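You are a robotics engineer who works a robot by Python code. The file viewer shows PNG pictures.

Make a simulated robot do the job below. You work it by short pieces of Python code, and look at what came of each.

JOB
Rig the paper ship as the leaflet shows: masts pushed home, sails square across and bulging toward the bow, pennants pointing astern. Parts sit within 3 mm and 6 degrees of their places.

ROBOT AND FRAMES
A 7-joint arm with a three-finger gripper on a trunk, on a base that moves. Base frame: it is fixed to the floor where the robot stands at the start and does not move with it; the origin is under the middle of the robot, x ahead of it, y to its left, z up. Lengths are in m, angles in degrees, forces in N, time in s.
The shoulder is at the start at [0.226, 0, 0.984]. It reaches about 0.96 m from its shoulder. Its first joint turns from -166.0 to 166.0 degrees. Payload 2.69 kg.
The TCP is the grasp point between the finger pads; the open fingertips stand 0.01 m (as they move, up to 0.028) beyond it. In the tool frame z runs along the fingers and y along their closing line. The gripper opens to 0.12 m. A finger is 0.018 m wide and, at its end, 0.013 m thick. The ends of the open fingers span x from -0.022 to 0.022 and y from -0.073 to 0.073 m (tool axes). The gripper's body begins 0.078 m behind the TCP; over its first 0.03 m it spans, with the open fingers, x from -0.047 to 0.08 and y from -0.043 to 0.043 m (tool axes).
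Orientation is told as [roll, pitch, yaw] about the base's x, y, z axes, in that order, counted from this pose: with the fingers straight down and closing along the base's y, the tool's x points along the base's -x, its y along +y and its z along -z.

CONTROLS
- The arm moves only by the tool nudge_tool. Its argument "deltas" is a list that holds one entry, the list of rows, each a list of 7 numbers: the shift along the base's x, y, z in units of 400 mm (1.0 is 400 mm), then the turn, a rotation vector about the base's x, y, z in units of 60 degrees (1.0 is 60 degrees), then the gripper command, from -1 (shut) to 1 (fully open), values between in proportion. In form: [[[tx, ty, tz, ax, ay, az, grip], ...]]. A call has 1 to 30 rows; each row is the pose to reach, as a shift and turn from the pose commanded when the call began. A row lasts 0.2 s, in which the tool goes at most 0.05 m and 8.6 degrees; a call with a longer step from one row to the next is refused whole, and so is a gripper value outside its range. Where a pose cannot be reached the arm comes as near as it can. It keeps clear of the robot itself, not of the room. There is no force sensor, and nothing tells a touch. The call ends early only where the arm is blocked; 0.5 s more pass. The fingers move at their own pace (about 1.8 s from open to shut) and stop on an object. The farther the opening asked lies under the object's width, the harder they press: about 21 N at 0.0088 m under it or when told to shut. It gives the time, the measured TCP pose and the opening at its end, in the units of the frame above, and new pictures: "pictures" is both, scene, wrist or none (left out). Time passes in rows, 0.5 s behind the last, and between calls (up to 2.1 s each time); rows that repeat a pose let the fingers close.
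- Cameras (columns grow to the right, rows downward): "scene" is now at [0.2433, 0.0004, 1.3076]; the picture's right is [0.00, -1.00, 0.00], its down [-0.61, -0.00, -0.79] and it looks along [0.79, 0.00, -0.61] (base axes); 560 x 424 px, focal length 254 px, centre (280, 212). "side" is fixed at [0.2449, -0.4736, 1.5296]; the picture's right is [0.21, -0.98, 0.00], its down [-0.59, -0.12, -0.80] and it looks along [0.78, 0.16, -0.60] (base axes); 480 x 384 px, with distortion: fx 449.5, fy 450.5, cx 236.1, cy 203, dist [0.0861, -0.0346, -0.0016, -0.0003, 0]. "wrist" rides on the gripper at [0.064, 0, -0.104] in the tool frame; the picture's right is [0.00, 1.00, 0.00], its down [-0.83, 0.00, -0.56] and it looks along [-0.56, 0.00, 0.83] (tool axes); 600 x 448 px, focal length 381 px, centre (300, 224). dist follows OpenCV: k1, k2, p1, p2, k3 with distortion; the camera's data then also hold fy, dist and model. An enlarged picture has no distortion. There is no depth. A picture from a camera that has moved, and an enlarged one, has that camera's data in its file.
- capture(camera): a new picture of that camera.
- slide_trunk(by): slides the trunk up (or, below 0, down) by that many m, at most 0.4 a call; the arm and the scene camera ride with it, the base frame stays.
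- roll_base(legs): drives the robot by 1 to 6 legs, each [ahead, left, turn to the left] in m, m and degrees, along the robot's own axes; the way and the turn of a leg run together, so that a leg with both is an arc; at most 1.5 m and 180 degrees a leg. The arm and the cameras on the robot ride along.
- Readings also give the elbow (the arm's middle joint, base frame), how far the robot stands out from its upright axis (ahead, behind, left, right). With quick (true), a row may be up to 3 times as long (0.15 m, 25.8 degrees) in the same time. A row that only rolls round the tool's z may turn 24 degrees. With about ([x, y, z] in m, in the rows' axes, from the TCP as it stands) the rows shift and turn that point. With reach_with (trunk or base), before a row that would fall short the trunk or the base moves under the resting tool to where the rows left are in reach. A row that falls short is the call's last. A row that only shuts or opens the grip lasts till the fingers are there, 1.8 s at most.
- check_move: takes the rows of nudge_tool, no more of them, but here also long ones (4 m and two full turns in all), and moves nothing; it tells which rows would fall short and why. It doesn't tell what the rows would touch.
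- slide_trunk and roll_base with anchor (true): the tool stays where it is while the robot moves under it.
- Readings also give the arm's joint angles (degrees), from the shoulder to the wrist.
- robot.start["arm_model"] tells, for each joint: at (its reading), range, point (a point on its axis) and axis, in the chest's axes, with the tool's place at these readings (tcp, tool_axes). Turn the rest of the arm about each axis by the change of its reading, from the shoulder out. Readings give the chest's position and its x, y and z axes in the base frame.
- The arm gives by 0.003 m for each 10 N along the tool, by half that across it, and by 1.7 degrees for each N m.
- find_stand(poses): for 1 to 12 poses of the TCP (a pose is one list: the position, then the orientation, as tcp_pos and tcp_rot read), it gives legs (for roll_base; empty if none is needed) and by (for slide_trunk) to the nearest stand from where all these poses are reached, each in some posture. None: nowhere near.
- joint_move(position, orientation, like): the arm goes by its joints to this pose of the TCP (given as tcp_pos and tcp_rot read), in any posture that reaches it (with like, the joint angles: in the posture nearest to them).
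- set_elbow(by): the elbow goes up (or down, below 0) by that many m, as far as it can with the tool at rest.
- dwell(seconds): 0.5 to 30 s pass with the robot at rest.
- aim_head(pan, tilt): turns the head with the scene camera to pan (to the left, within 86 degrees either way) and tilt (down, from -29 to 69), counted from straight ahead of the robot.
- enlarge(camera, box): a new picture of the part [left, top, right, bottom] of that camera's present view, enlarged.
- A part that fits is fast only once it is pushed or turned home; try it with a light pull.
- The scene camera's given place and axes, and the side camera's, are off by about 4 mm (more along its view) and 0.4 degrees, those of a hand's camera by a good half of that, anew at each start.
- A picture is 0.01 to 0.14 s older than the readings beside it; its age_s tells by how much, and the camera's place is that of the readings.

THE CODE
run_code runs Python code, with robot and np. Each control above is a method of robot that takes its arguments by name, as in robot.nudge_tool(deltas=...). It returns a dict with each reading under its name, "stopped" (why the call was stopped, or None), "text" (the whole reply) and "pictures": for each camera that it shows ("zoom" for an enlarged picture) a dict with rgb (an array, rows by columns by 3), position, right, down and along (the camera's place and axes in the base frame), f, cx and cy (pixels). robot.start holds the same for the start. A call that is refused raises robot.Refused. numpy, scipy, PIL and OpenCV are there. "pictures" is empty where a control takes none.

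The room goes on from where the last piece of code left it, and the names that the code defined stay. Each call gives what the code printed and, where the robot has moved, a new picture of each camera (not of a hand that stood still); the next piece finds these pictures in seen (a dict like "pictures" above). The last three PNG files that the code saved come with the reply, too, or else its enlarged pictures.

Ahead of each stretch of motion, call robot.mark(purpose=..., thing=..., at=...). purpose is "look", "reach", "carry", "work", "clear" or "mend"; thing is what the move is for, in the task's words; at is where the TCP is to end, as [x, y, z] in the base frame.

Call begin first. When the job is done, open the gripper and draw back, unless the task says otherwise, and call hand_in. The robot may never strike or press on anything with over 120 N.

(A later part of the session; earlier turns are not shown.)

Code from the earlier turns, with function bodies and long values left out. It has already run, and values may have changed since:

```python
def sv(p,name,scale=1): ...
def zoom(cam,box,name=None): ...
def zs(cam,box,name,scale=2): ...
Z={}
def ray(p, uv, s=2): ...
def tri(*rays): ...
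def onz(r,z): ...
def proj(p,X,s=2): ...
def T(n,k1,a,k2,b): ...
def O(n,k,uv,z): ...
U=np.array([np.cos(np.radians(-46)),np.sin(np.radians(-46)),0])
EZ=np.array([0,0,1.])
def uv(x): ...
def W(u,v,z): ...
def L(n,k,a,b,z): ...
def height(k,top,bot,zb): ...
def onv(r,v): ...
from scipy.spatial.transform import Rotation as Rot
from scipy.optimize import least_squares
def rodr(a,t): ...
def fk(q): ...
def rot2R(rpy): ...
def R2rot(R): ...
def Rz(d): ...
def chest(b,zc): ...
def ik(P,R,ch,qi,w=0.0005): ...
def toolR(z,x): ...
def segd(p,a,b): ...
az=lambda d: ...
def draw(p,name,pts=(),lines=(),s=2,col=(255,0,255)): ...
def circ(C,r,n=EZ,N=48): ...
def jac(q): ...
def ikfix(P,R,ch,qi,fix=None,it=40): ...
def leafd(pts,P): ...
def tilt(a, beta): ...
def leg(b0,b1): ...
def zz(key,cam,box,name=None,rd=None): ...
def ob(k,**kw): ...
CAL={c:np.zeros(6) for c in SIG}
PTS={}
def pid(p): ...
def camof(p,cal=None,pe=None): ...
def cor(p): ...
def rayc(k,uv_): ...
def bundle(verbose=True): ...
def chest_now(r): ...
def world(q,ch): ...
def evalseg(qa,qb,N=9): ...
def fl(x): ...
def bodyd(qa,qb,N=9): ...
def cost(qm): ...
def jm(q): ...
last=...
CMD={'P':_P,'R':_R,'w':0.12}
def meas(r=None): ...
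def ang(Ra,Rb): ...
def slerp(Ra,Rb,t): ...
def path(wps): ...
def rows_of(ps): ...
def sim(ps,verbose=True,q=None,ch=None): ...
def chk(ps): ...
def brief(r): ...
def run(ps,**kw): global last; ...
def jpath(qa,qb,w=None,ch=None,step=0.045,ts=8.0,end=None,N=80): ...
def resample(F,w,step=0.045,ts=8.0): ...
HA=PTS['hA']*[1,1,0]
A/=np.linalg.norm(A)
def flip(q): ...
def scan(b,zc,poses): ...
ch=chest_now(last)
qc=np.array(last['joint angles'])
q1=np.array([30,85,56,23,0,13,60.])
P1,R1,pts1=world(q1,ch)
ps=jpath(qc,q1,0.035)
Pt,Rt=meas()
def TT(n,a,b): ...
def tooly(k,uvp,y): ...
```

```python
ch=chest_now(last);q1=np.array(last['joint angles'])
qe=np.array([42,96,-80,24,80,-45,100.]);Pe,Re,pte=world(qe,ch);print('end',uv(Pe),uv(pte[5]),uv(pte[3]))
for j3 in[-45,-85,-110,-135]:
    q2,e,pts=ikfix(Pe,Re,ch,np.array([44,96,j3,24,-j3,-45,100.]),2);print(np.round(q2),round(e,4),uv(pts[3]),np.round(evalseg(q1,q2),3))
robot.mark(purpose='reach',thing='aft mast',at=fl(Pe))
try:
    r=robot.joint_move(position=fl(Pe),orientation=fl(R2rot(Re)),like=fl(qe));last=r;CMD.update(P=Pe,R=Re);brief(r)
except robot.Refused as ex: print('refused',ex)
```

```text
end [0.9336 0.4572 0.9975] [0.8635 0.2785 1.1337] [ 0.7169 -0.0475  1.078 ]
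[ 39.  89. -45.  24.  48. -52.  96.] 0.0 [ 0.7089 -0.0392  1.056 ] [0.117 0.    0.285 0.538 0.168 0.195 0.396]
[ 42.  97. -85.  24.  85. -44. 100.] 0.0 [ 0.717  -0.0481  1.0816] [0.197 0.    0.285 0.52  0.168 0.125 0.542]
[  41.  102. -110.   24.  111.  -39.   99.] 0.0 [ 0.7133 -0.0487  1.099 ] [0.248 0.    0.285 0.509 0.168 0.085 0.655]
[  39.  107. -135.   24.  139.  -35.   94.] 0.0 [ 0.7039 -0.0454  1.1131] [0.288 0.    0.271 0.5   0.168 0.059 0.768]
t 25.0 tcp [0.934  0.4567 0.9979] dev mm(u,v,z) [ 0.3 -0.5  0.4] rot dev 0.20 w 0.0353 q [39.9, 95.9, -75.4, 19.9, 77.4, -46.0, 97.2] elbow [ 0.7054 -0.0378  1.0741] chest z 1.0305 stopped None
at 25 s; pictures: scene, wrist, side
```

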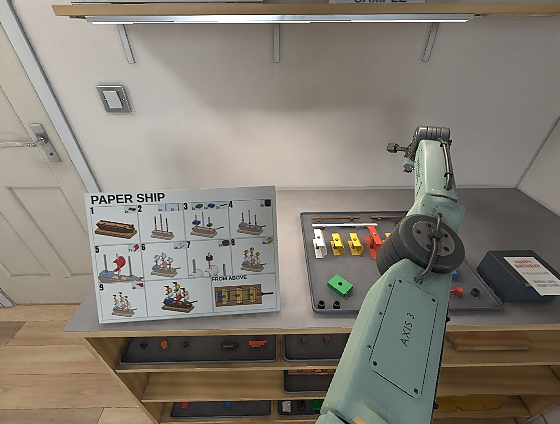

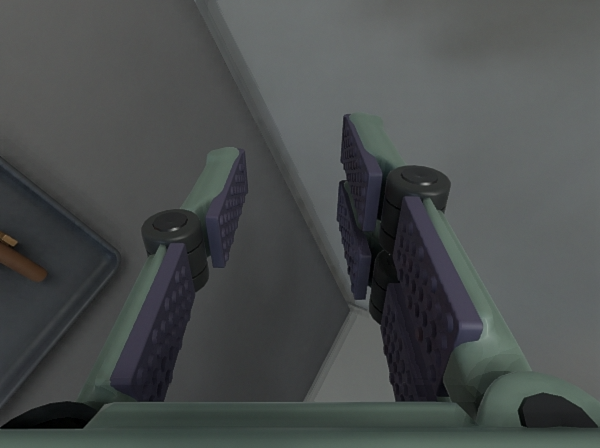

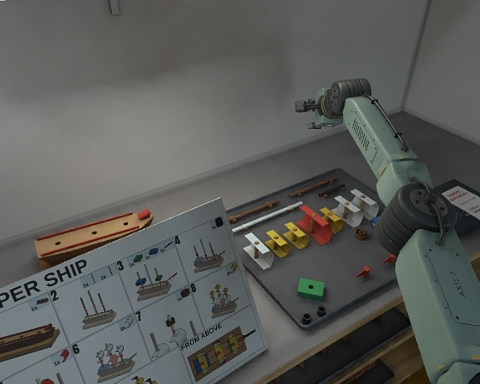

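```python
def T2(n,*a):
    x,r=tri(*[rayc(k,p) for k,p in a]);print(n,uv(x),np.round(r*1000,1));return x
b1L=T2('b1L',('w2a',(964,708)),('s2a',(133,172)))
b1R=T2('b1R',('w2a',(287,713)),('s2a',(720,164)),('side_t1',(493,92)))
wL=T2('wL',('w2a',(980,604)),('s2a',(149,262)),('side_t1',(91,360)))
wR=T2('wR',('w2a',(87,611)),('s2a',(924,252)),('side_t1',(698,113)))
b2L=T2('b2L',('w2b',(888,780)),('s2b',(186,164)),('side_t2',(82,287)))
b2R=T2('b2R',('w2b',(303,784)),('s2b',(775,156)),('side_t2',(463,139)))
kL=T2('kL',('w2b',(630,694)),('s2b',(478,247)),('side_t2',(319,281)))
kR=T2('kR',('w2b',(310,697)),('s2b',(798,243)),('side_t2',(516,203)))
print([np.linalg.norm(a-b) for a,b in[(b1L,b1R),(wL,wR),(b2L,b2R),(kL,kR)]])
T2('cradle foot',('w2a',(808,542)),('s2a',(297,311)))
T2('cradle top',('w2a',(811,586)),('s2a',(297,277)))
ps=path([(W(0.69,0.175,0.94),tilt(U,0),0.028)]);sim(ps)
robot.mark(purpose='reach',thing='aft mast',at=fl(W(0.69,0.395,0.94)))
if run(ps):
    b=last['robot x, y, heading'];bt=list(W(0.50,-0.342,0)[:2])+[44]
    print(leg(b,bt))
    r=robot.roll_base(legs=[leg(b,bt)]);last=r;print(r['text'])
```

```text
b1L [0.6139 0.3892 0.8204] [0.2 0.2]
b1R [0.7848 0.3922 0.8191] [0.3 0.7 0.4]
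wL [0.6138 0.3498 0.819 ] [0.3 0.3 0.2]
wR [0.8314 0.3511 0.8188] [0.2 0.5 0.4]
b2L [0.8238 0.3937 0.8179] [0.1 0.2 0. ]
b2R [0.9945 0.3922 0.8195] [0.3 0.9 0.7]
kL [0.8934 0.3531 0.8185] [0.3 0.3 0.2]
kR [0.9839 0.3536 0.8182] [0.3 0.6 0.7]
[np.float64(0.17092047253160372), np.float64(0.21763048754966458), np.float64(0.17066413087255816), np.float64(0.09047187210230724)]
cradle foot [0.655  0.34   0.8085] [0.3 0.3]
cradle top [0.6549 0.3446 0.8173] [0. 0.]
sim: n 9 q [  65.  100.  -79.   89.  100. -101.  115.] elbow [ 0.8082 -0.1588  1.1012] min elbow z 1.074 leaf 0.207 err 0.0000 wrist top 0.000 margin 14
t 27.4 tcp [0.6908 0.1729 0.9407] dev mm(u,v,z) [ 0.8 -2.1  0.7] rot dev 0.45 w 0.028 q [65.7, 100.1, -78.7, 89.6, 100.0, -100.8, 115.4] elbow [ 0.8091 -0.1623  1.0998] chest z 1.0302 stopped None
[0.2184457861603684, 0.0007431565226949994, 0.6000000000000014]
clock: 29.4
tcp_pos: [1.1487, -0.3147, 0.9417]
tcp_rot: [-0.1, -0.1, -45.4]
width: 0.028
joint angles: [65.5, 100.2, -78.9, 89.2, 100.1, -101.1, 115.3]
elbow: [0.9946, -0.6335, 1.1008]
trunk travel left (down, up): [-0.608, 0.005]
robot x, y, heading: [0.4927, -0.6971, 44.1]
stands out: [0.785, 0.306, 0.306, 0.373]
chest position: [0.5801, -0.607, 1.0311]
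chest axes: [[0.7178, 0.6963, -0.0003], [-0.6963, 0.7178, 0.0], [0.0002, 0.0002, 1.0]]
head pan, tilt: [-0.1, 36.0]
at 29 s; pictures: scene, wrist, side
```

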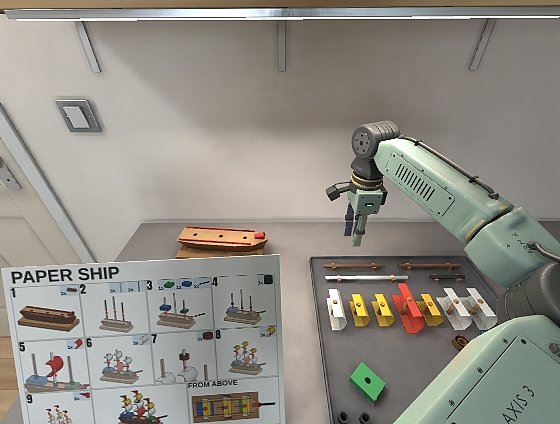

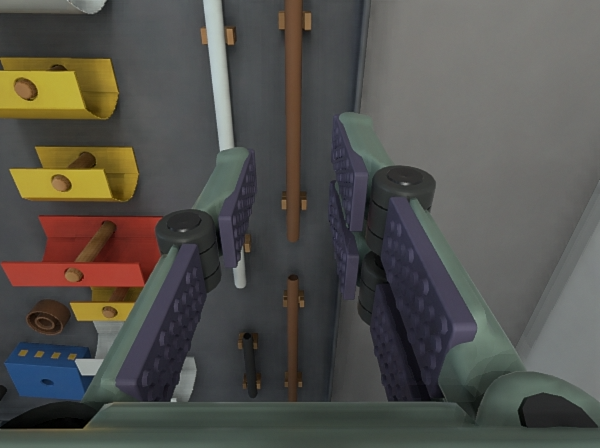

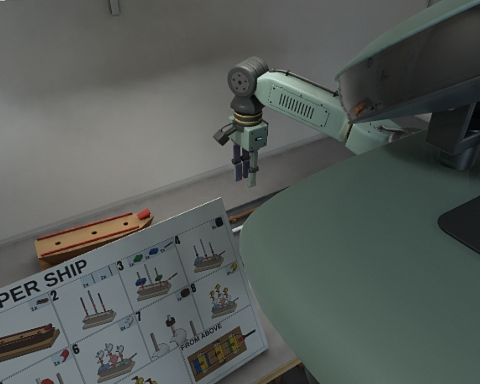

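```python
Pn,Rn=meas();CMD.update(P=Pn.copy(),R=Rz(0.6)@tilt(U,0))
LOG=[]
def zz(key,cam,box,name=None,s=2):
    p=zoom(cam,box);p['cam']=cam;p['rd']={k:v for k,v in last.items() if k not in('pictures','text')};p['cmd']=(CMD['P'].copy(),CMD['R'].copy());Z[key]=p
    if name: sv(p,name,s)
    return p
zz('w3','wrist',[0,0,600,448],'a.png');zz('s3h','scene',[175,205,275,275],'b.png');zz('s3t','scene',[315,250,450,340],'c.png');zz('s3t2','scene',[420,250,520,340]);zz('s3g','scene',[320,350,420,424])
print(uv(Pn),Rn.T@(Z['w3']['position']-Pn))
```

```text
[0.6815 0.3966 0.9417] [ 0.0635 -0.0003 -0.1025]
at 29 s; pictures: a.png, b.png, c.png
```

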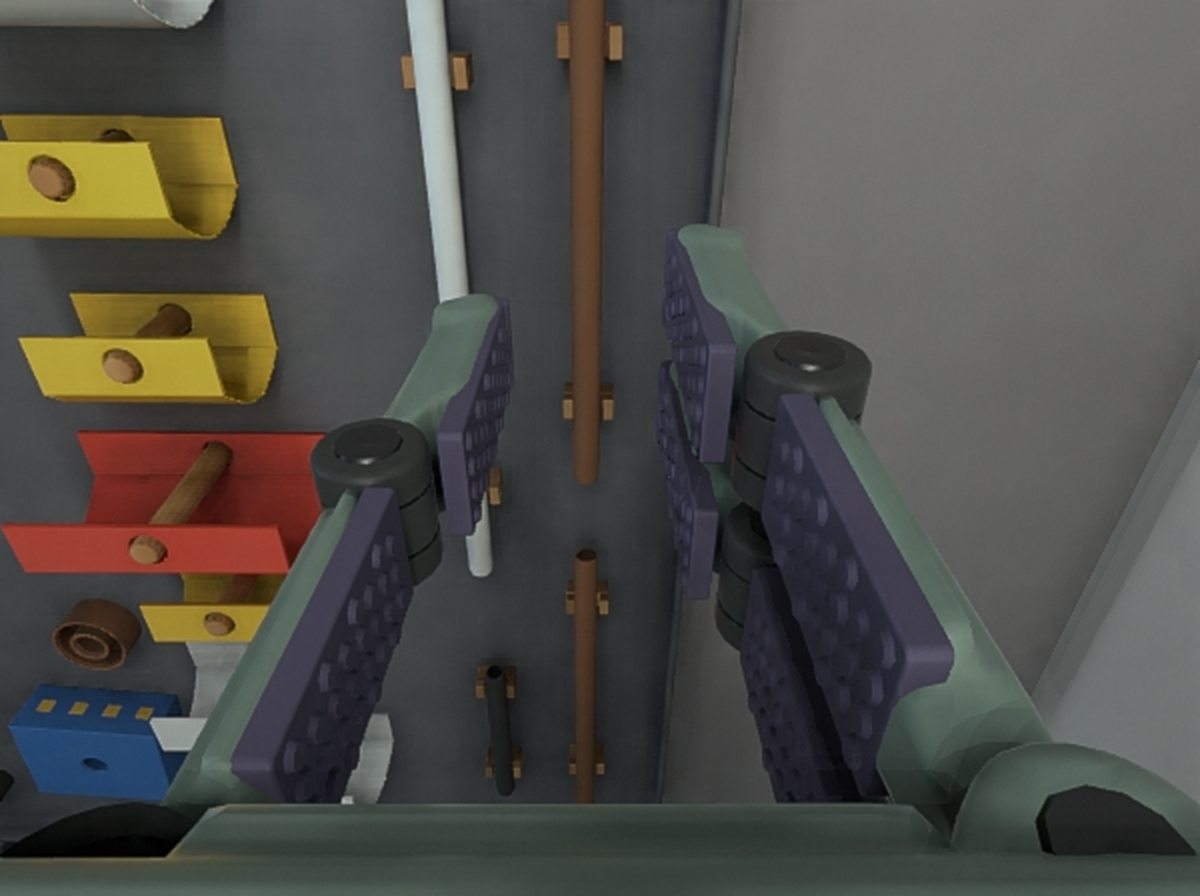

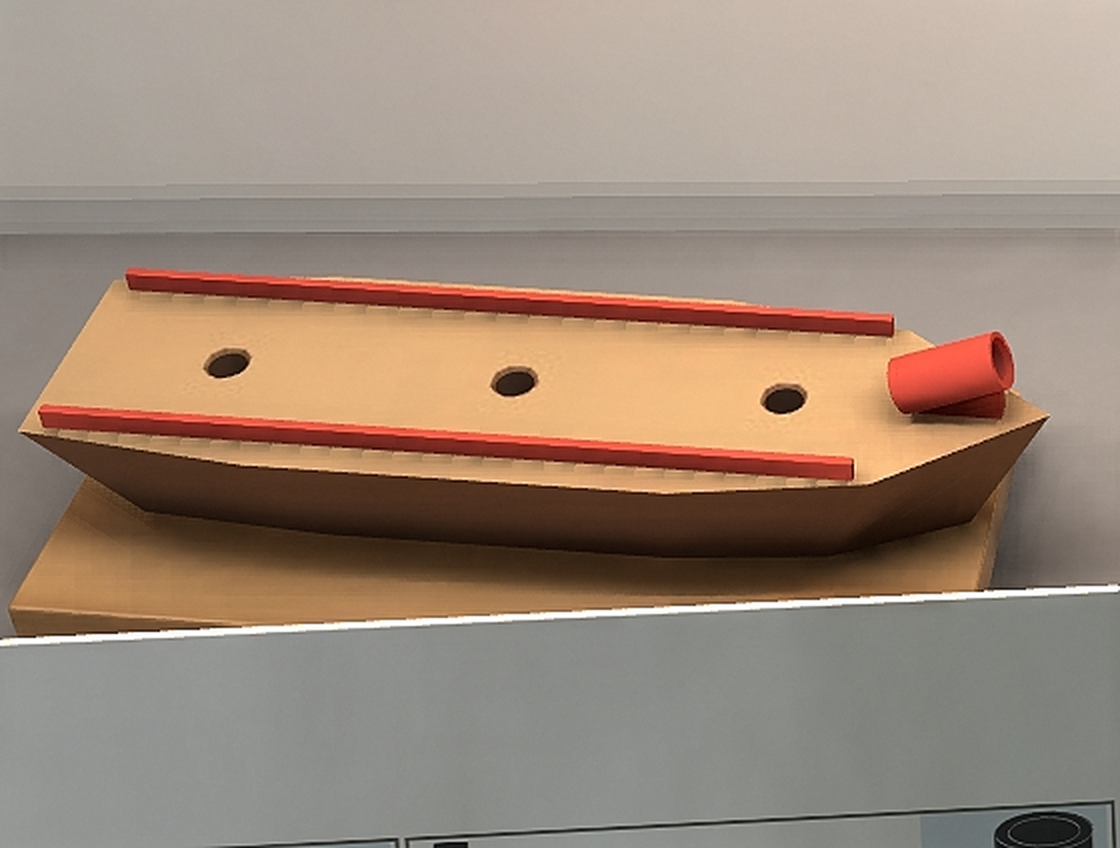

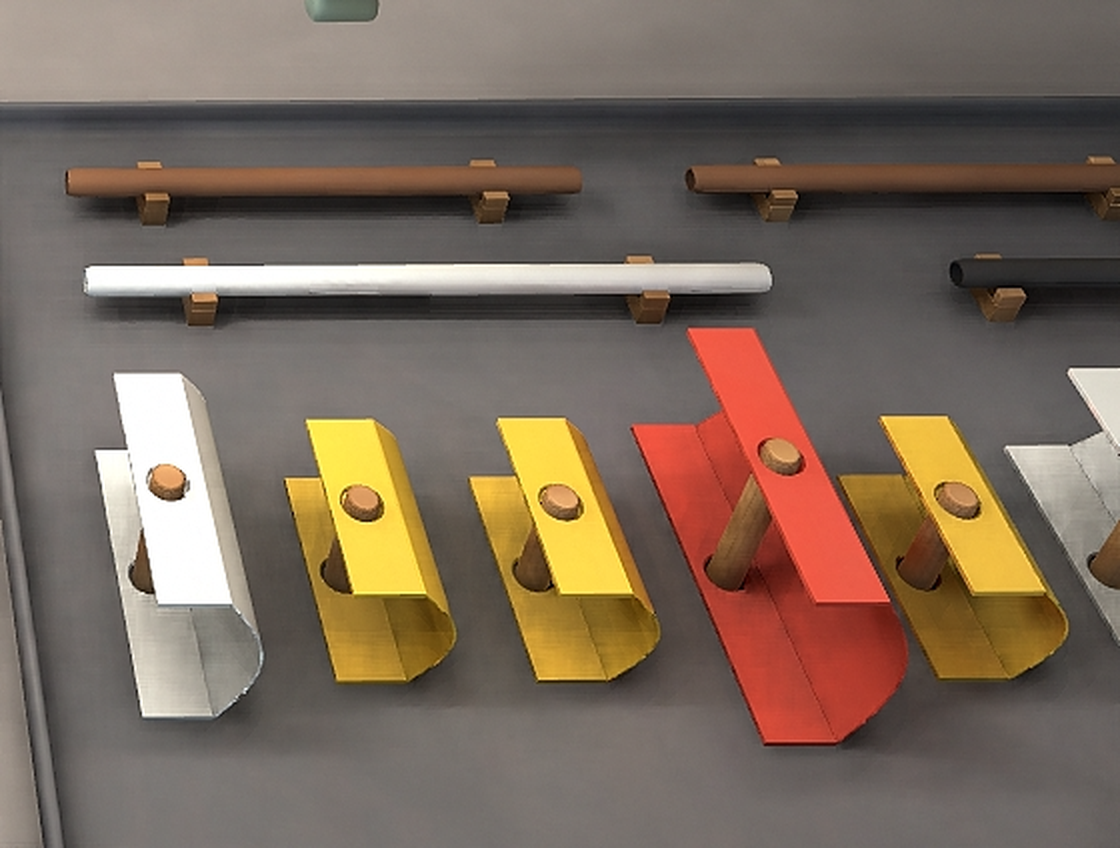

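```python
zz('w3f','wrist',[200,100,400,310],'a.png');zz('w3s','wrist',[0,50,200,340],'b.png');sv(Z['s3t2'],'c.png',2)
```

```text
at 29 s; pictures: a.png, b.png, c.png
```

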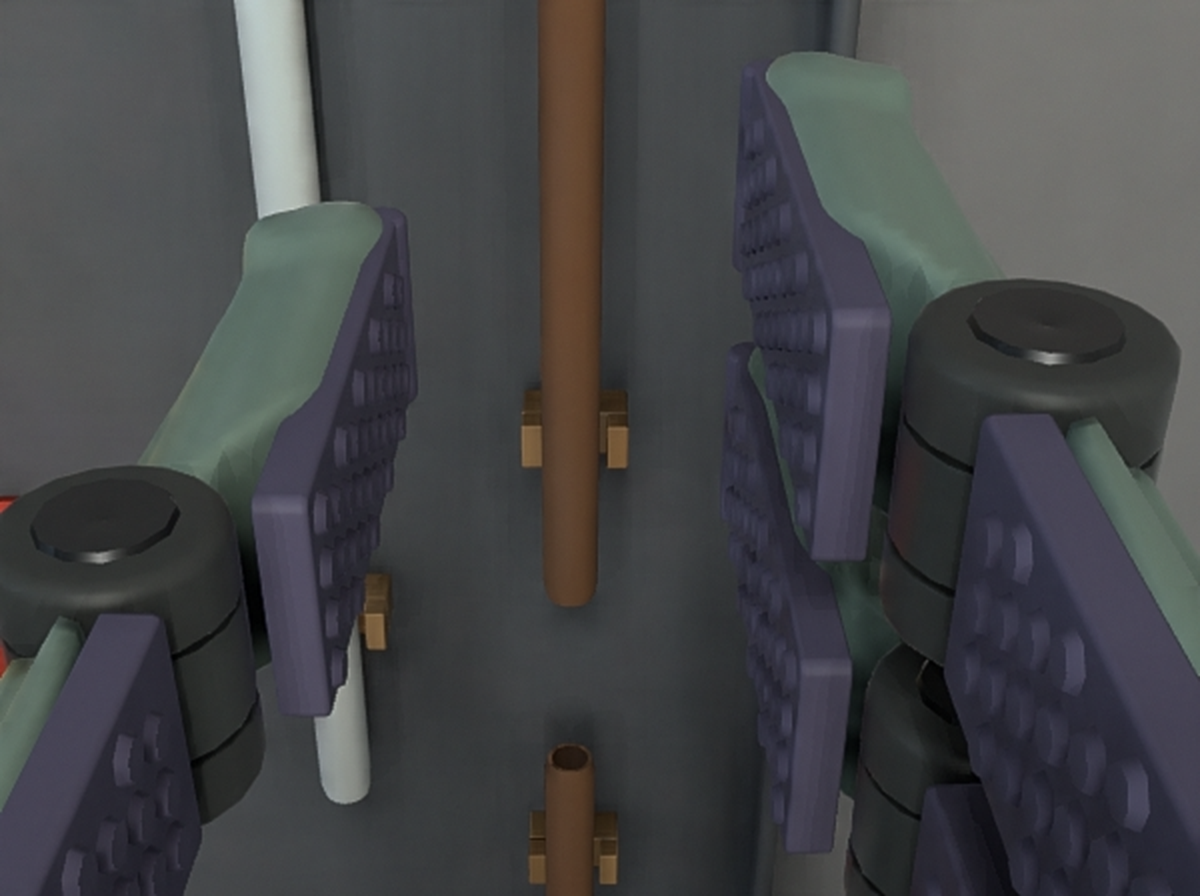

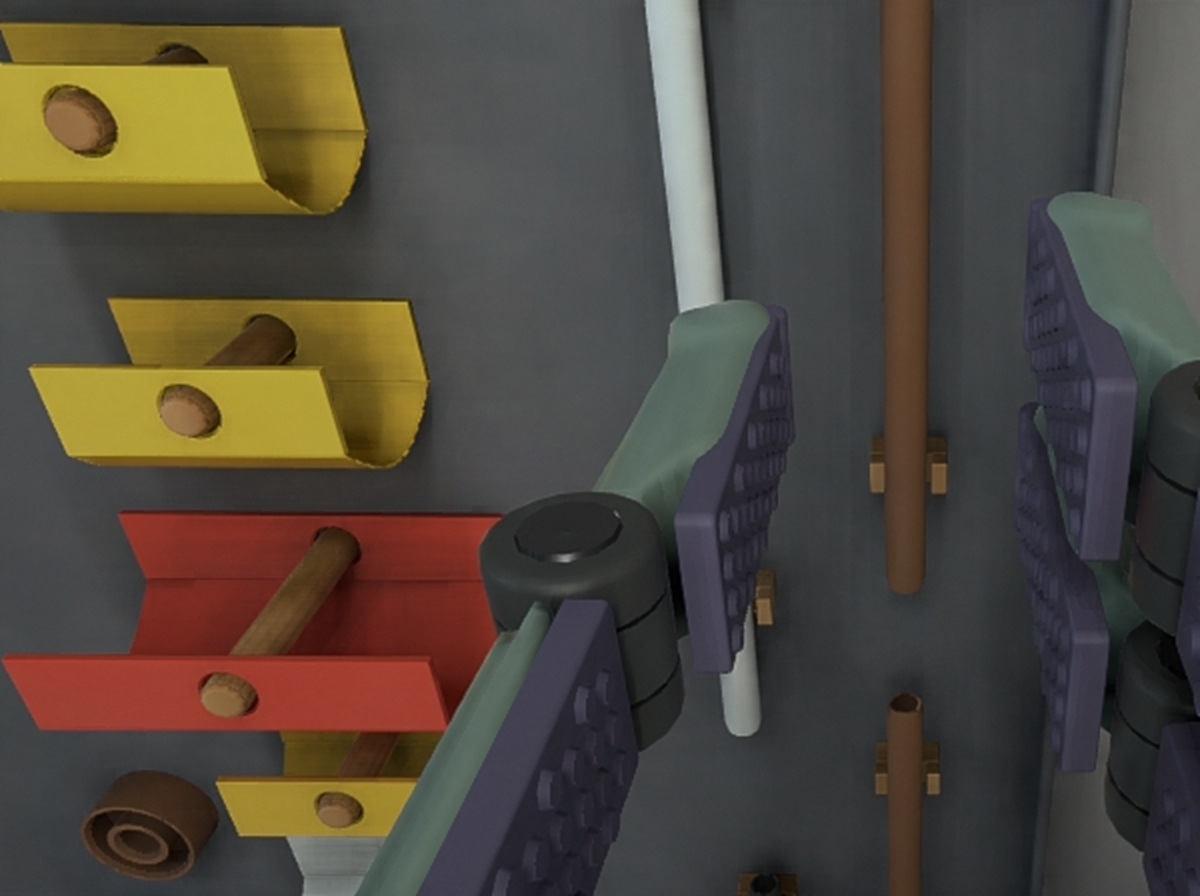

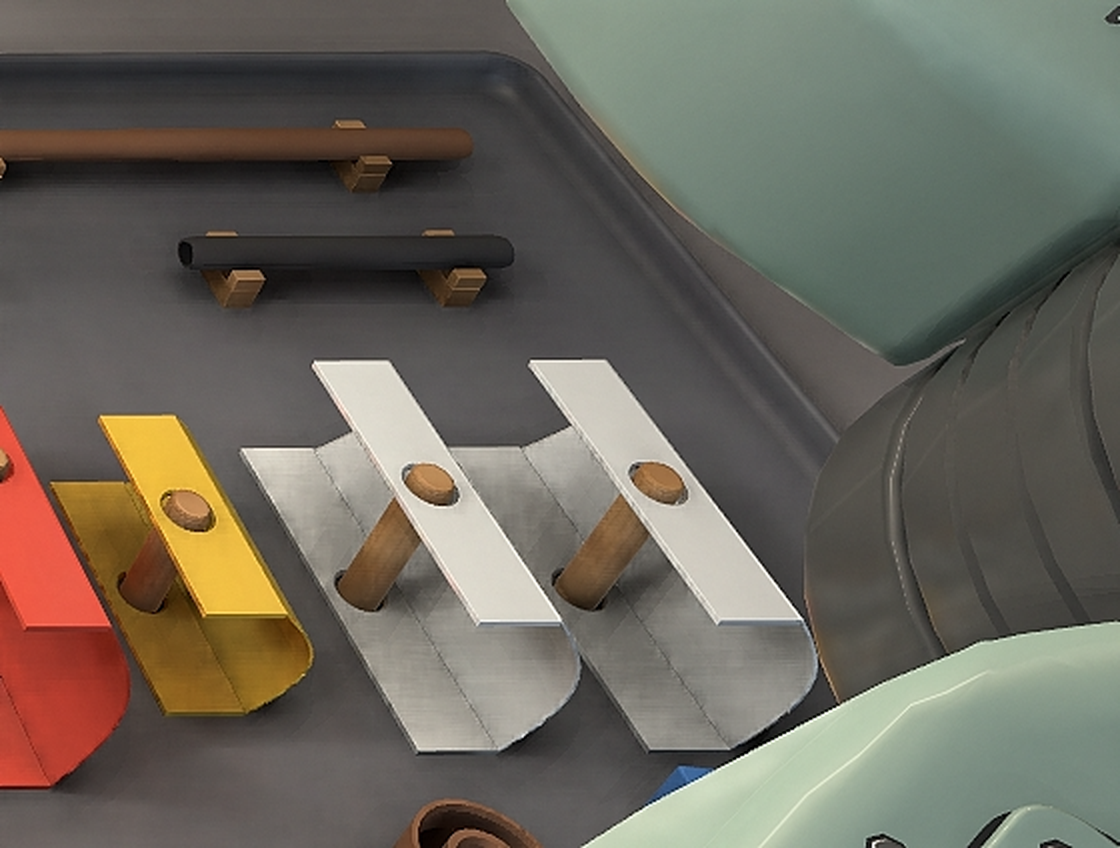

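```python
ob('s3h',hA=(227,363),hM=(515,381),hF=(783,398),bow=(1049,417),stR=(19,432),stL=(112,281))
ob('s3t',pg1=(167,477),pg2=(363,499),pg3=(562,498),pg4=(783,452),pg5=(960,496),s1a=(113,374),s1b=(159,603),s2a=(306,420),s2b=(355,593),s3a=(497,419),s3b=(561,593),s4a=(688,329),s4b=(817,602),s5a=(879,417),s5b=(977,592),s4c=(763,744),s1c=(142,718),s6a=(1068,369),b2L=(690,179),kL=(955,272),b1L=(68,182),wL=(87,281))
ob('s3t2',pg5=(190,506),pg6=(434,480),pg7=(662,478),s5a=(99,417),s5b=(206,614),s6a=(313,362),s6b=(479,623),s7a=(528,361),s7b=(720,622),kL=(185,252))
ob('w3s',pg2=(76,120),pg3=(185,411),pg4=(225,697),pg5=(336,811),s2a=(230,68),s3a=(322,368),s3b=(30,366),s4a=(430,659),s4b=(4,657),s5b=(217,778),nest=(137,840),b2L=(905,703),kL=(766,884))
ob('w3',blue=(94,764))
ob('w2a',b1L=(964,708),wL=(980,604));ob('s2a',b1L=(133,172),wL=(149,262));ob('side_t1',wL=(91,360))
ob('w2b',b2L=(888,780),kL=(630,694));ob('s2b',b2L=(186,164),kL=(478,247));ob('side_t2',b2L=(82,287),kL=(319,281))
# nominal hand camera mount
a_=np.radians(33.73);M0R=np.c_[[0,1,0],[-np.cos(a_),0,-np.sin(a_)],[-np.sin(a_),0,np.cos(a_)]];M0P=np.array([0.0637,0,-0.1035])
def mount(cal=None):
    c=CAL['wrist'] if cal is None else cal
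    return M0P+M0R@c[:3],M0R@Rot.from_rotvec(c[3:]).as_matrix()
def toolcam(p,cal=None):
    o,R=mount(cal);q=dict(p);q.update(position=o,right=R[:,0],down=R[:,1],along=R[:,2]);return q
PAD=[(-1,0,1,0,(405,210)),(-1,0,-1,0,(416,397)),(-1,0,1,1,(309,500)),(-1,0,-1,1,(327,714)),(1,1,1,0,(745,62)),(1,1,-1,0,(735,268)),(1,1,1,1,(830,316)),(1,1,-1,1,(813,558)),(1,-1,1,0,(731,345)),(1,-1,-1,0,(723,500)),(1,-1,1,1,(800,665)),(1,-1,-1,1,(787,850))]
def padres(cal,g):
    tc=toolcam(Z['w3f'],cal)
    return np.concatenate([proj(tc,[f*g[4]+sx*g[1],sy*(0.014+g[0]),g[2+rear]])-np.array(px) for sy,f,sx,rear,px in PAD])
s=least_squares(lambda x:np.r_[padres(x[:6],x[6:])/3,x[:3]/0.0023,np.degrees(x[3:6])/0.25,(x[10]-0.013)/0.0003,(x[8]-0.027)/0.001],np.r_[np.zeros(6),0.0005,0.009,0.027,-0.01,0.013],x_scale=0.001)
print(np.round(s.x[:3]*1000,2),np.degrees(s.x[3:6]),np.round(s.x[6:]*1000,2),np.round(padres(s.x[:6],s.x[6:]),1))
bundle()
for n in ['hA','hM','hF','b1L','wL','b2L','kL','pg1','pg4','pg7','s4c','s1c']:print(n,uv(PTS[n]))
```

```text
[ 1.52  2.39 -1.1 ] [0.7124 0.4405 0.1945] [  1.37   8.66  27.42 -19.97  12.71] [-13.7   1.3 -11.9  -8.6   6.5   2.   12.5   4.1   8.9   2.9   8.5  -8.   -4.6  -1.4  -8.4   3.6   8.1  -2.3   7.5   3.9  -4.   -2.5  -7.    2.5]
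side [1.2 0.3 1.5] [ 0.12  0.21 -0.03]
scene [-3.6  2.6  2.7] [ 0.33 -0.01  0.13]
wrist [ 0.4  1.  -1.1] [ 0.12  0.07 -0.01]
  scene [-0.   0.2 -0. ] [-0.01  0.05 -0.01]
  scene [ 0.1 -0.1  0.1] [ 0.02 -0.02  0.01]
  scene [-0.2 -0.1 -0. ] [ 0.01 -0.03  0.  ]
  wrist [-0.  -0.3  0.2] [0.03 0.01 0.03]
  wrist [ 0.   0.4 -0.3] [-0.01 -0.   -0.04]
{'s2a': 0.8, 's2b': 0.7, 's2c': 0.6, 's3h': 0.5, 's3t': 0.9, 's3t2': 0.7, 'scene_hull': 0.2, 'scene_t': 0.7, 'side_hull': 0.5, 'side_t1': 0.8, 'side_t2': 0.9, 'side_t3': 1.1, 'side_t4': 0.7, 'w2a': 0.7, 'w2b': 0.7, 'w2c': 0.5, 'w3': 0.6, 'w3s': 0.7}
hA [0.2411 0.479  0.8603]
hM [0.3188 0.4714 0.8602]
hF [0.3902 0.4638 0.8607]
b1L [0.6126 0.3919 0.8191]
wL [0.6127 0.3504 0.8189]
b2L [0.8225 0.3943 0.8178]
kL [0.8925 0.3543 0.8179]
pg1 [0.6178 0.255  0.8529]
pg4 [0.7823 0.2551 0.8634]
pg7 [0.9473 0.2555 0.8537]
s4c [0.7739 0.2053 0.8057]
s1c [0.6087 0.2122 0.8072]
at 29 s; pictures: none, as the robot has not moved
```

```python
def padres(cal,g):
    tc=toolcam(Z['w3f'],cal)
    return np.concatenate([proj(tc,[f*g[4]+sx*(g[6] if rear else g[1]),sy*(0.014+(g[5] if rear else g[0])),g[2+rear]])-np.array(px) for sy,f,sx,rear,px in PAD])
s=least_squares(lambda x:np.r_[padres(x[:6],x[6:])/3,(x[:3]-CAL['wrist'][:3])/0.0015,np.degrees(x[3:6]-CAL['wrist'][3:])/0.12,(x[10]-0.013)/0.0003,(x[8]-0.027)/0.001,(x[7]-0.0087)/0.0004],np.r_[np.zeros(6),0.0005,0.009,0.027,-0.01,0.013,0.002,0.009],x_scale=0.001)
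print(np.round(s.x[:3]*1000,2),np.degrees(s.x[3:6]),np.round(s.x[6:]*1000,2),np.round(padres(s.x[:6],s.x[6:]),1))
print(mount(s.x[:6])[0],mount()[0])
```

```text
[ 2.31  0.93 -1.29] [0.1445 0.0822 0.0053] [  0.4    8.92  27.04 -19.15  12.82   2.     8.61] [-0.9  0.2  0.8 -4.9 -3.1  2.   3.8 -0.6  0.2  1.   0.  -4.1  2.2  1.  -2.2  1.5 -0.  -1.6 -0.4  8.7  1.7 -2.1 -1.6 -1.4]
[ 0.0636  0.0023 -0.1051] [ 0.0634  0.0004 -0.105 ]
at 29 s; pictures: none, as the robot has not moved
```

```python
WPRI=s.x[:6].copy();WPRI[0]=0.0021;CAL['wrist']=WPRI.copy()
def tray_(k,uvp): return ray(toolcam(Z[k]),uvp)
Pn,Rn=meas()
for k,px in[('w3f',(572,20)),('w3f',(570,590)),('w3',(588,20)),('w3f',(569,757))]:
    o,d=tray_(k,px);X=onz((Pn+Rn@o,Rn@d),0.8185);print(uv(X))
for px in[(539,100),(605,100)]:
    o,d=tray_('w3f',px);print(uv(onz((Pn+Rn@o,Rn@d),0.8185)))
def ins_R(azim,al):
    a=np.radians(al);h=az(azim);return toolR(h*np.cos(a)-EZ*np.sin(a),EZ*np.cos(a)+h*np.sin(a))
for al in[0,8]:
  for azim in[160,172,182]:
    Rp=tilt(-U,al);Rp=toolR(Rp[:,2],-U);Ri=ins_R(azim,al)
    ps=path([(W(.675,.392,.84),Rp,None),(W(.675,.392,.88),Rp,None),(W(.56,.42,.99),slerp(Rp,Ri,.55),None),(W(.42,.45,1.0),Ri,None),(HA+.985*EZ,Ri,None),(HA+.945*EZ,Ri,None)])
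    print(al,azim,end=' ');sim(ps)
```

```text
[0.6844 0.395  0.8185]
[0.7825 0.3948 0.8185]
[0.6351 0.3952 0.8185]
[0.8208 0.3946 0.8185]
[0.6959 0.3902 0.8185]
[0.6958 0.3997 0.8185]
0 160 sim: n 23 q [ 43.  55. -70.  99. 110. -33. 131.] elbow [0.6772 0.1285 0.8342] min elbow z 0.834 leaf 0.129 err 0.0000 wrist top 1.150 margin 16
0 172 sim: n 22 q [ 37.  57. -65.  88. 125. -49. 116.] elbow [0.6579 0.1501 0.8457] min elbow z 0.846 leaf 0.116 err 0.0000 wrist top 1.150 margin 16
0 182 sim: n 22 q [ 32.  60. -63.  77. 134. -61. 108.] elbow [0.6395 0.1733 0.8665] min elbow z 0.867 leaf 0.104 err 0.0000 wrist top 1.150 margin 16
8 160 sim: n 23 q [ 43.  62. -73. 100. 104. -36. 142.] elbow [0.6926 0.1427 0.8704] min elbow z 0.870 leaf 0.138 err 0.0000 wrist top 1.168 margin 16
8 172 sim: n 22 q [ 38.  62. -67.  89. 120. -50. 124.] elbow [0.6698 0.161  0.8747] min elbow z 0.875 leaf 0.124 err 0.0000 wrist top 1.168 margin 16
8 182 sim: n 22 q [ 33.  65. -64.  78. 130. -62. 114.] elbow [0.6485 0.1816 0.8911] min elbow z 0.891 leaf 0.110 err 0.0000 wrist top 1.168 margin 16
at 29 s; pictures: none, as the robot has not moved
```

```python
def withj3(j3,P=None,R=None,q=None):
    q=np.array(last['joint angles']) if q is None else q.copy();ch=chest_now(last)
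    P=CMD['P'] if P is None else P;R=CMD['R'] if R is None else R
    for j in np.linspace(q[2],j3,8):
        q[2]=j;q,e,pts=ikfix(P,R,ch,q,2)
    return q,e,pts
for j3 in[-100,-115]:
  qq,e,pts=withj3(j3);print('start',np.round(qq),round(e,4),uv(pts[3]))
  for al in[0,10]:
   for azim in[165,178]:
    Rp=tilt(-U,al);Rp=toolR(Rp[:,2],-U);Ri=ins_R(azim,al)
    ps=path([(W(.675,.392,.84),Rp,None),(W(.675,.392,.88),Rp,None),(W(.56,.42,.99),slerp(Rp,Ri,.55),None),(W(.42,.45,1.0),Ri,None),(HA+.985*EZ,Ri,None),(HA+.945*EZ,Ri,None)])
    print(al,azim,end=' ');sim(ps,q=qq)
```

```text
start [  66.  121. -100.   89.  121.  -82.  108.] 0.0 [0.7667 0.0465 1.2091]
0 165 sim: n 22 q [ 45.  71. -85.  94. 150. -28. 103.] elbow [0.7128 0.1517 0.9181] min elbow z 0.918 leaf 0.153 err 0.0000 wrist top 1.150 margin 5
0 178 sim: n 22 q [ 39.  73. -83.  81. 158. -48.  96.] elbow [0.686  0.1756 0.9296] min elbow z 0.930 leaf 0.137 err 0.0000 wrist top 1.150 margin 2
10 165 sim: n 22 q [ 45.  82. -89.  95. 146. -27. 114.] elbow [0.7217 0.1631 0.9798] min elbow z 0.980 leaf 0.164 err 0.0000 wrist top 1.173 margin 3
10 178 sim: n 22 q [ 39.  81. -86.  82. 153. -47. 104.] elbow [0.6928 0.1831 0.9742] min elbow z 0.974 leaf 0.145 err 0.0000 wrist top 1.173 margin 3
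start [  56.  124. -115.   78.  132.  -80.   99.] 0.0393 [0.7323 0.0836 1.2199]
0 165 sim: n 22 q [ 45.  74. -88.  94. 159. -26.  97.] elbow [0.7174 0.1547 0.9356] min elbow z 0.936 leaf 0.157 err 0.0000 wrist top 1.150 margin 1
0 178 sim: n 22 q [ 39.  74. -84.  81. 161. -47.  94.] elbow [0.6879 0.1766 0.9363] min elbow z 0.936 leaf 0.138 err 0.0000 wrist top 1.150 margin 0
10 165 sim: n 22 q [ 45.  84. -91.  95. 151. -26. 111.] elbow [0.7227 0.1641 0.9909] min elbow z 0.991 leaf 0.163 err 0.0000 wrist top 1.173 margin 0
10 178 sim: n 22 q [ 39.  83. -88.  82. 158. -46. 101.] elbow [0.6943 0.1841 0.9855] min elbow z 0.985 leaf 0.147 err 0.0000 wrist top 1.173 margin 0
at 29 s; pictures: none, as the robot has not moved
```

```python
AL=10
Rp=tilt(-U,AL);Rp=toolR(Rp[:,2],-U)
G1=W(0.675,0.395,0.8185);Pg=G1-0.0205*Rp[:,2]
robot.mark(purpose='reach',thing='aft mast',at=fl(Pg))
r=robot.set_elbow(by=0.10);last=r;brief(r)
ps=path([(Pg+0.022*EZ,Rp,0.026,0.03)]);sim(ps);run(ps)
zz('w4','wrist',[150,20,450,330],'a.png');zz('s4','scene',[315,215,408,285],'b.png')
Pn,Rn=meas();print(Rn.T@(Z['w4']['position']-Pn))
```

```text
t 30.5 tcp [0.6811 0.397  0.9418] dev mm(u,v,z) [-0.4  0.3  0.1] rot dev 0.22 w 0.028 q [66.1, 117.6, -96.5, 89.2, 117.6, -84.8, 109.7] elbow [0.7751 0.0464 1.1943] chest z 1.0308 stopped None
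sim: n 3 q [  61.  116. -106.   97.  107.  -78.  120.] elbow [0.7663 0.072  1.1826] min elbow z 1.183 leaf 0.225 err 0.0000 wrist top 1.150 margin 7
t 31.5 tcp [0.6716 0.3952 0.859 ] dev mm(u,v,z) [ 0.2  0.2 -1.7] rot dev 0.28 w 0.0262 q [63.1, 108.4, -97.6, 96.7, 98.9, -86.2, 122.1] elbow [0.7878 0.0756 1.1378] chest z 1.0288 stopped None
[ 0.0627 -0.0005 -0.1034]
at 31 s; pictures: scene, wrist, side, a.png, b.png
```

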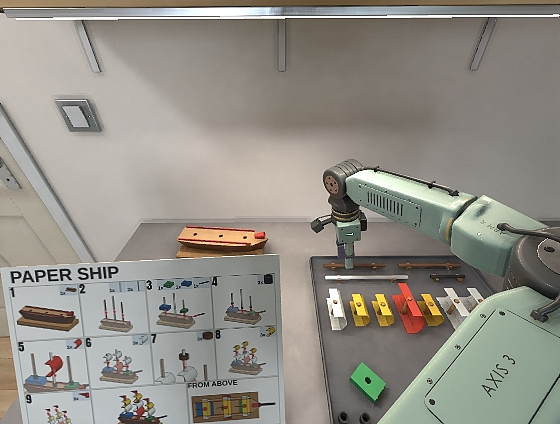

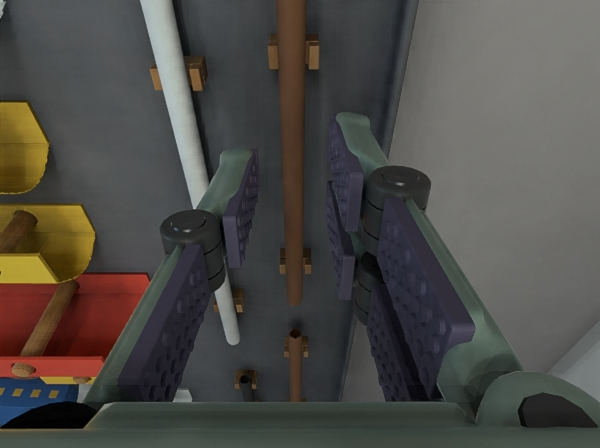

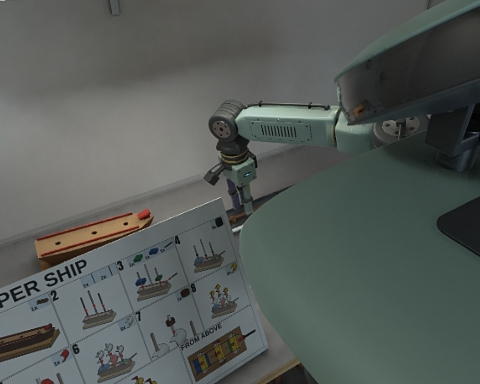

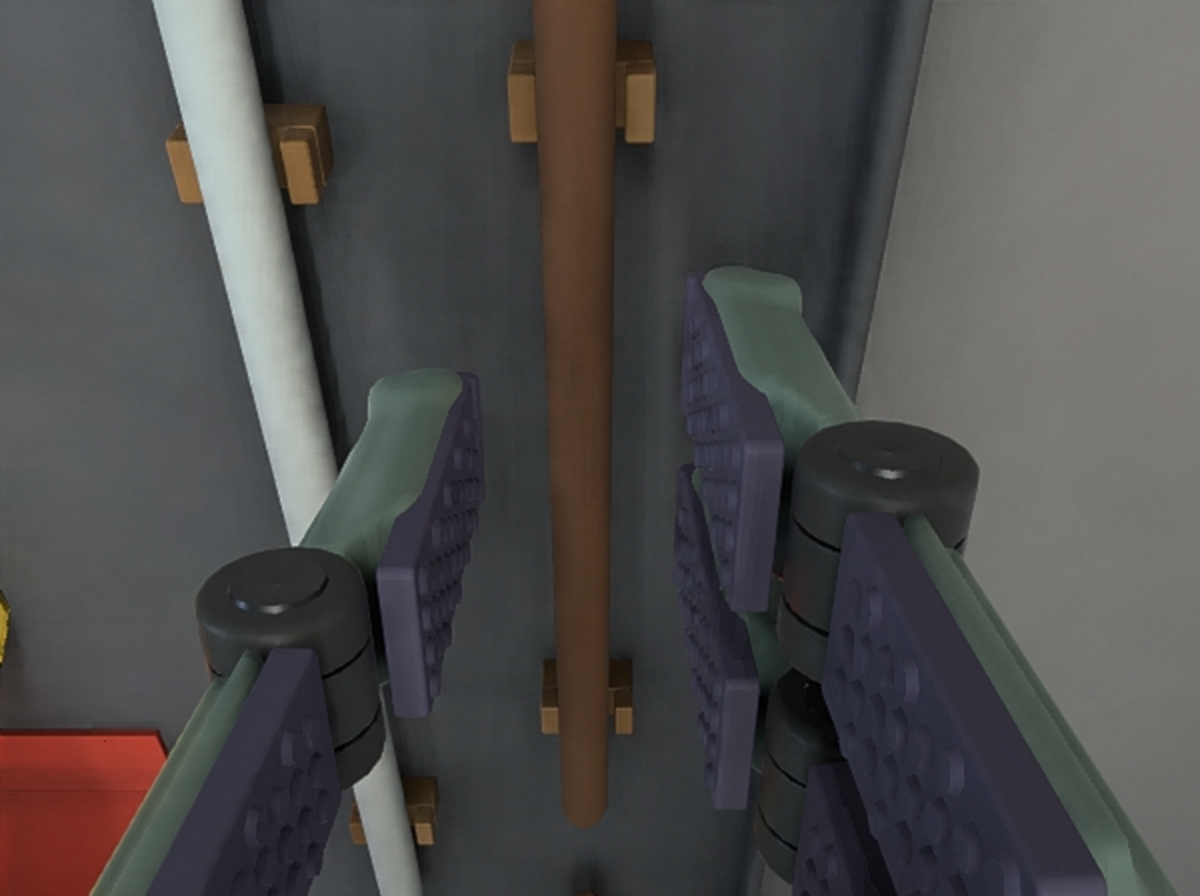

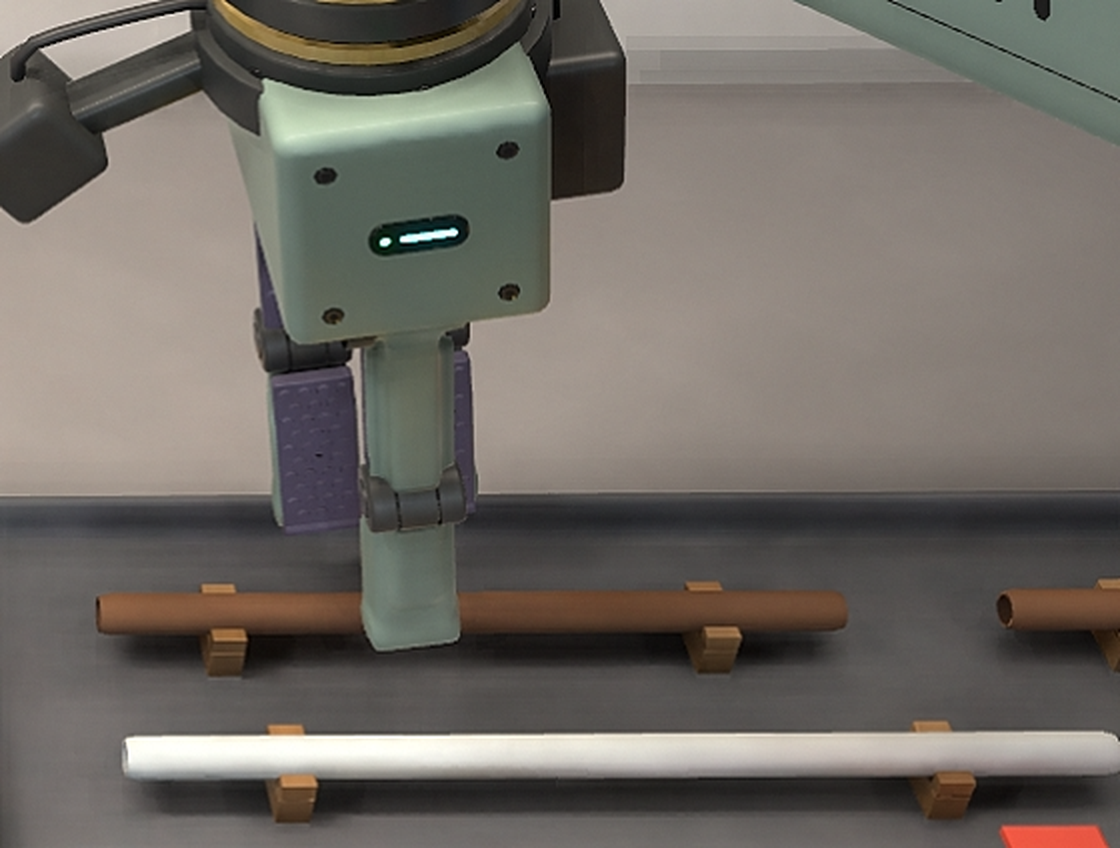

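```python
def wc(k,src='cmd'):
    p=Z[k] if isinstance(k,str) else k
    P,R=p['cmd'] if src=='cmd' else meas(p['rd']);o,Rm=mount();q=dict(p);Rc=R@Rm
    q.update(position=P+R@o,right=Rc[:,0],down=Rc[:,1],along=Rc[:,2]);return q
for src in['cmd','rd']:
    print(src)
    for a,b,c in[((620,60),(655,142),None),((627,466),(632,732),None),((522,466),(542,732),None)][1:]:
        x,r_=tri(ray(wc('w3f',src),a),ray(wc('w4',src),b));print('cradle',uv(x),r_*1000)
    x,r_=tri(ray(wc('w3',src),(622,59)),ray(wc('w4',src),(655,142)));print('cradle L',uv(x),r_*1000)
    for px in[(576,10),(584,815)]:print(uv(onz(ray(wc('w4',src),px),0.8185)))
# hand seen by the scene camera
SCR=[np.array([sx*0.0171,-0.0443,z]) for sx,z in[(1,-0.1272),(-1,-0.1272),(1,-0.091),(-1,-0.091)]]
for X,px in zip(SCR,[(325,176),(507,150),(333,316),(509,292)]):print(proj(cor(Z['s4']),CMD['P']+CMD['R']@X)-px)
for n,px in[('b1L',(99,615)),('b2L',(1005,610)),('wL',(126,759))]:print(n,proj(cor(Z['s4']),PTS[n])-px)
print(Z['s4']['f']*2/0.7,'px/m',Z['s4']['position'],Z['s3t']['position'])
```

```text
cmd
cradle [0.7574 0.404  0.8178] [0.3785 0.3785]
cradle [0.7577 0.3866 0.8175] [0.4351 0.4351]
cradle L [0.6442 0.4043 0.8166] [0.2526 0.2526]
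[0.6287 0.3946 0.8185]
[0.7839 0.3941 0.8185]
rd
cradle [0.7594 0.4039 0.815 ] [0.2918 0.2918]
cradle [0.7596 0.3864 0.8148] [0.3269 0.3269]
cradle L [0.6447 0.4043 0.8145] [0.1447 0.1447]
[0.6285 0.3947 0.8185]
[0.7823 0.3941 0.8185]
[-8.0389  3.7397]
[-5.9535  4.9024]
[-9.1432  4.6271]
[-7.441  5.478]
b1L [-1.8703 -0.3236]
b2L [-3.0719 -1.1764]
wL [-2.5681 -1.4206]
4375.714285714286 px/m [ 0.6663 -0.5243  1.356 ] [ 0.666  -0.5245  1.3573]
at 31 s; pictures: none, as the robot has not moved
```

```python
G1=W(0.675,0.3945,0.818);Pg=G1-0.0205*Rp[:,2]
robot.mark(purpose='reach',thing='aft mast',at=fl(Pg))
ok=run(path([(Pg+0.005*EZ,None,None,0.02),(Pg,None,None,0.005),(None,None,None),(None,None,0.0)]))
zz('w5','wrist',[150,20,450,330],'a.png')
Ri=ins_R(165,AL)
robot.mark(purpose='carry',thing='aft mast',at=fl(HA+0.95*EZ))
ps=path([(Pg+0.012*EZ,None,None,0.012),(Pg+0.045*EZ,None,None,0.035),(W(.57,.42,.98),slerp(Rp,Ri,.55),None)]);sim(ps)
if ok and 0.005<last['width']<0.012: run(ps)
```

```text
t 32.9 tcp [0.6715 0.3955 0.8367] dev mm(u,v,z) [ 0.1  1.  -1.5] rot dev 0.32 w 0.0094 q [62.8, 106.5, -99.0, 97.3, 96.9, -84.9, 123.0] elbow [0.7912 0.0748 1.1256] chest z 1.0289 stopped None
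sim: n 9 q [ 68.  95. -76.  88. 127. -81. 121.] elbow [0.8145 0.0523 1.0707] min elbow z 1.071 leaf 0.227 err 0.0000 wrist top 1.165 margin 14
t 35.2 tcp [0.5712 0.4201 0.9806] dev mm(u,v,z) [1.2 0.1 0.6] rot dev 0.33 w 0.0094 q [68.0, 95.4, -76.1, 88.7, 127.4, -80.6, 120.8] elbow [0.8172 0.0503 1.0761] chest z 1.0288 stopped None
at 35 s; pictures: scene, wrist, side, a.png
```

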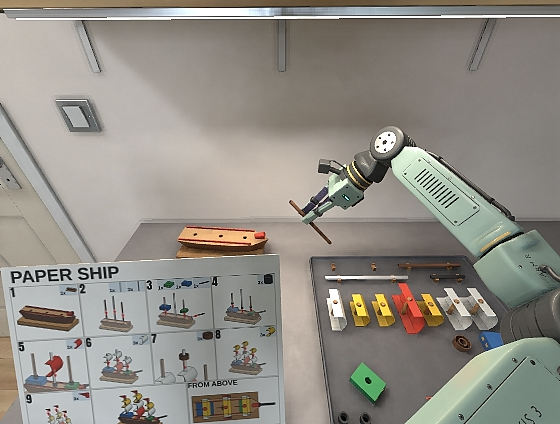

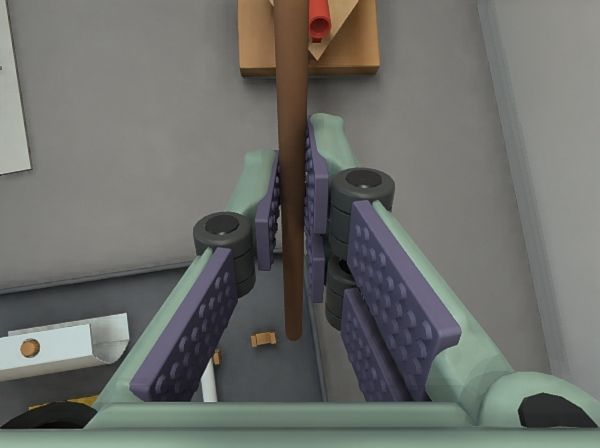

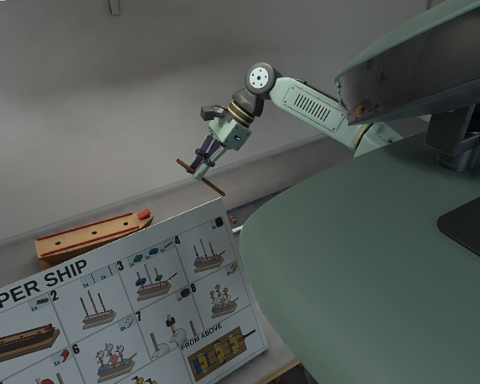

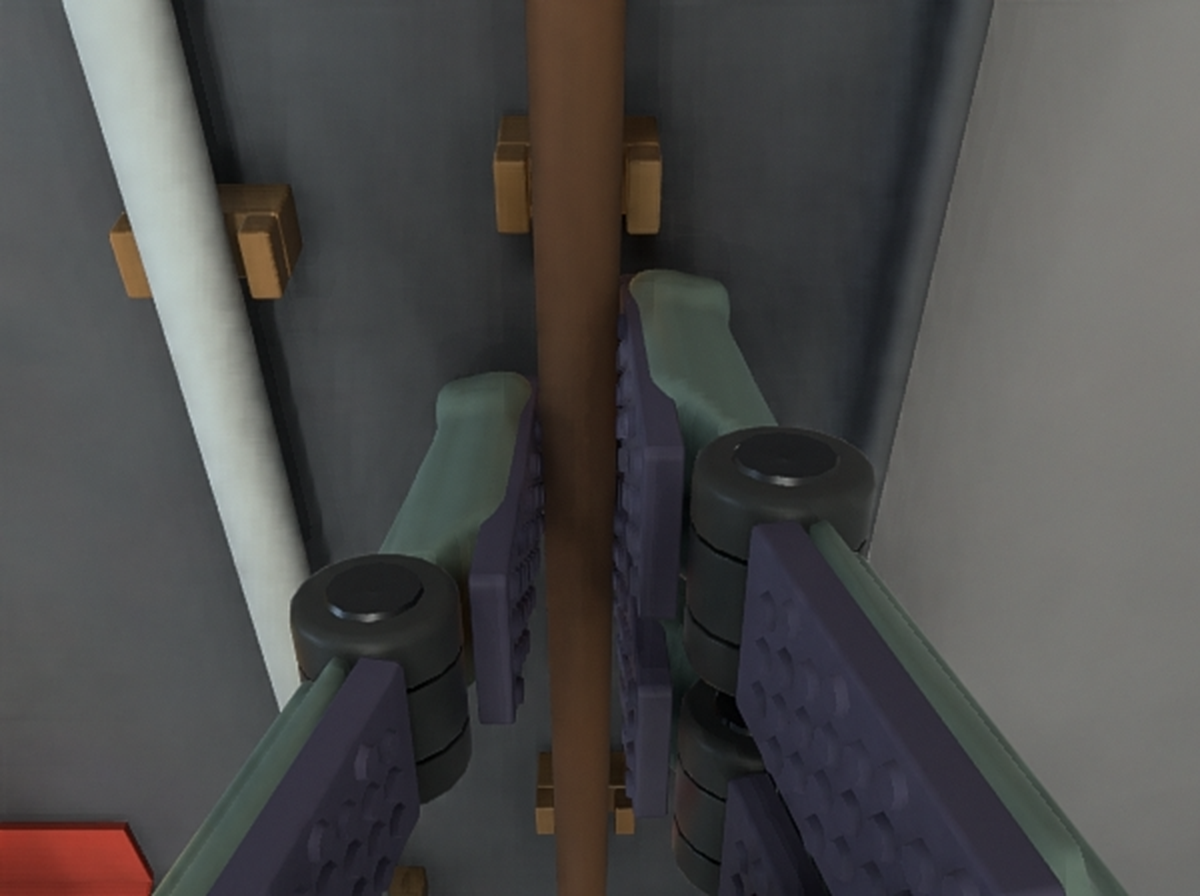

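```python
zz('s6','scene',[280,170,385,250],'a.png');zz('d6','side',[165,115,265,200],'b.png');zz('w6','wrist',[200,0,400,360]);zz('w6t','wrist',[240,280,350,360]);zz('w6h','wrist',[230,0,390,100],'c.png')
rest=[(W(.42,.455,1.0),Ri,None),(HA+.99*EZ+0.02*A,Ri,None),(HA+.945*EZ,Ri,None)]
sim(path(rest))
for j3 in[-85,-95]:
    qq,e,pts=withj3(j3);print(np.round(qq),uv(pts[3]));sim(path(rest),q=qq)
```

```text
sim: n 11 q [ 44.  73. -80.  96. 126. -33. 128.] elbow [0.7106 0.1588 0.9277] min elbow z 0.928 leaf 0.151 err 0.0000 wrist top 1.142 margin 29
[ 69. 104. -85.  88. 138. -74. 114.] [0.8097 0.0415 1.1199]
sim: n 11 q [ 45.  80. -87.  96. 141. -28. 118.] elbow [0.7209 0.1627 0.9696] min elbow z 0.970 leaf 0.161 err 0.0000 wrist top 1.142 margin 16
[ 69. 114. -95.  88. 151. -69. 106.] [0.793  0.0352 1.1716]
sim: n 11 q [ 45.  87. -94.  96. 160. -25. 104.] elbow [0.7237 0.166  1.008 ] min elbow z 1.008 leaf 0.167 err 0.0000 wrist top 1.142 margin 1
at 35 s; pictures: a.png, b.png, c.png
```

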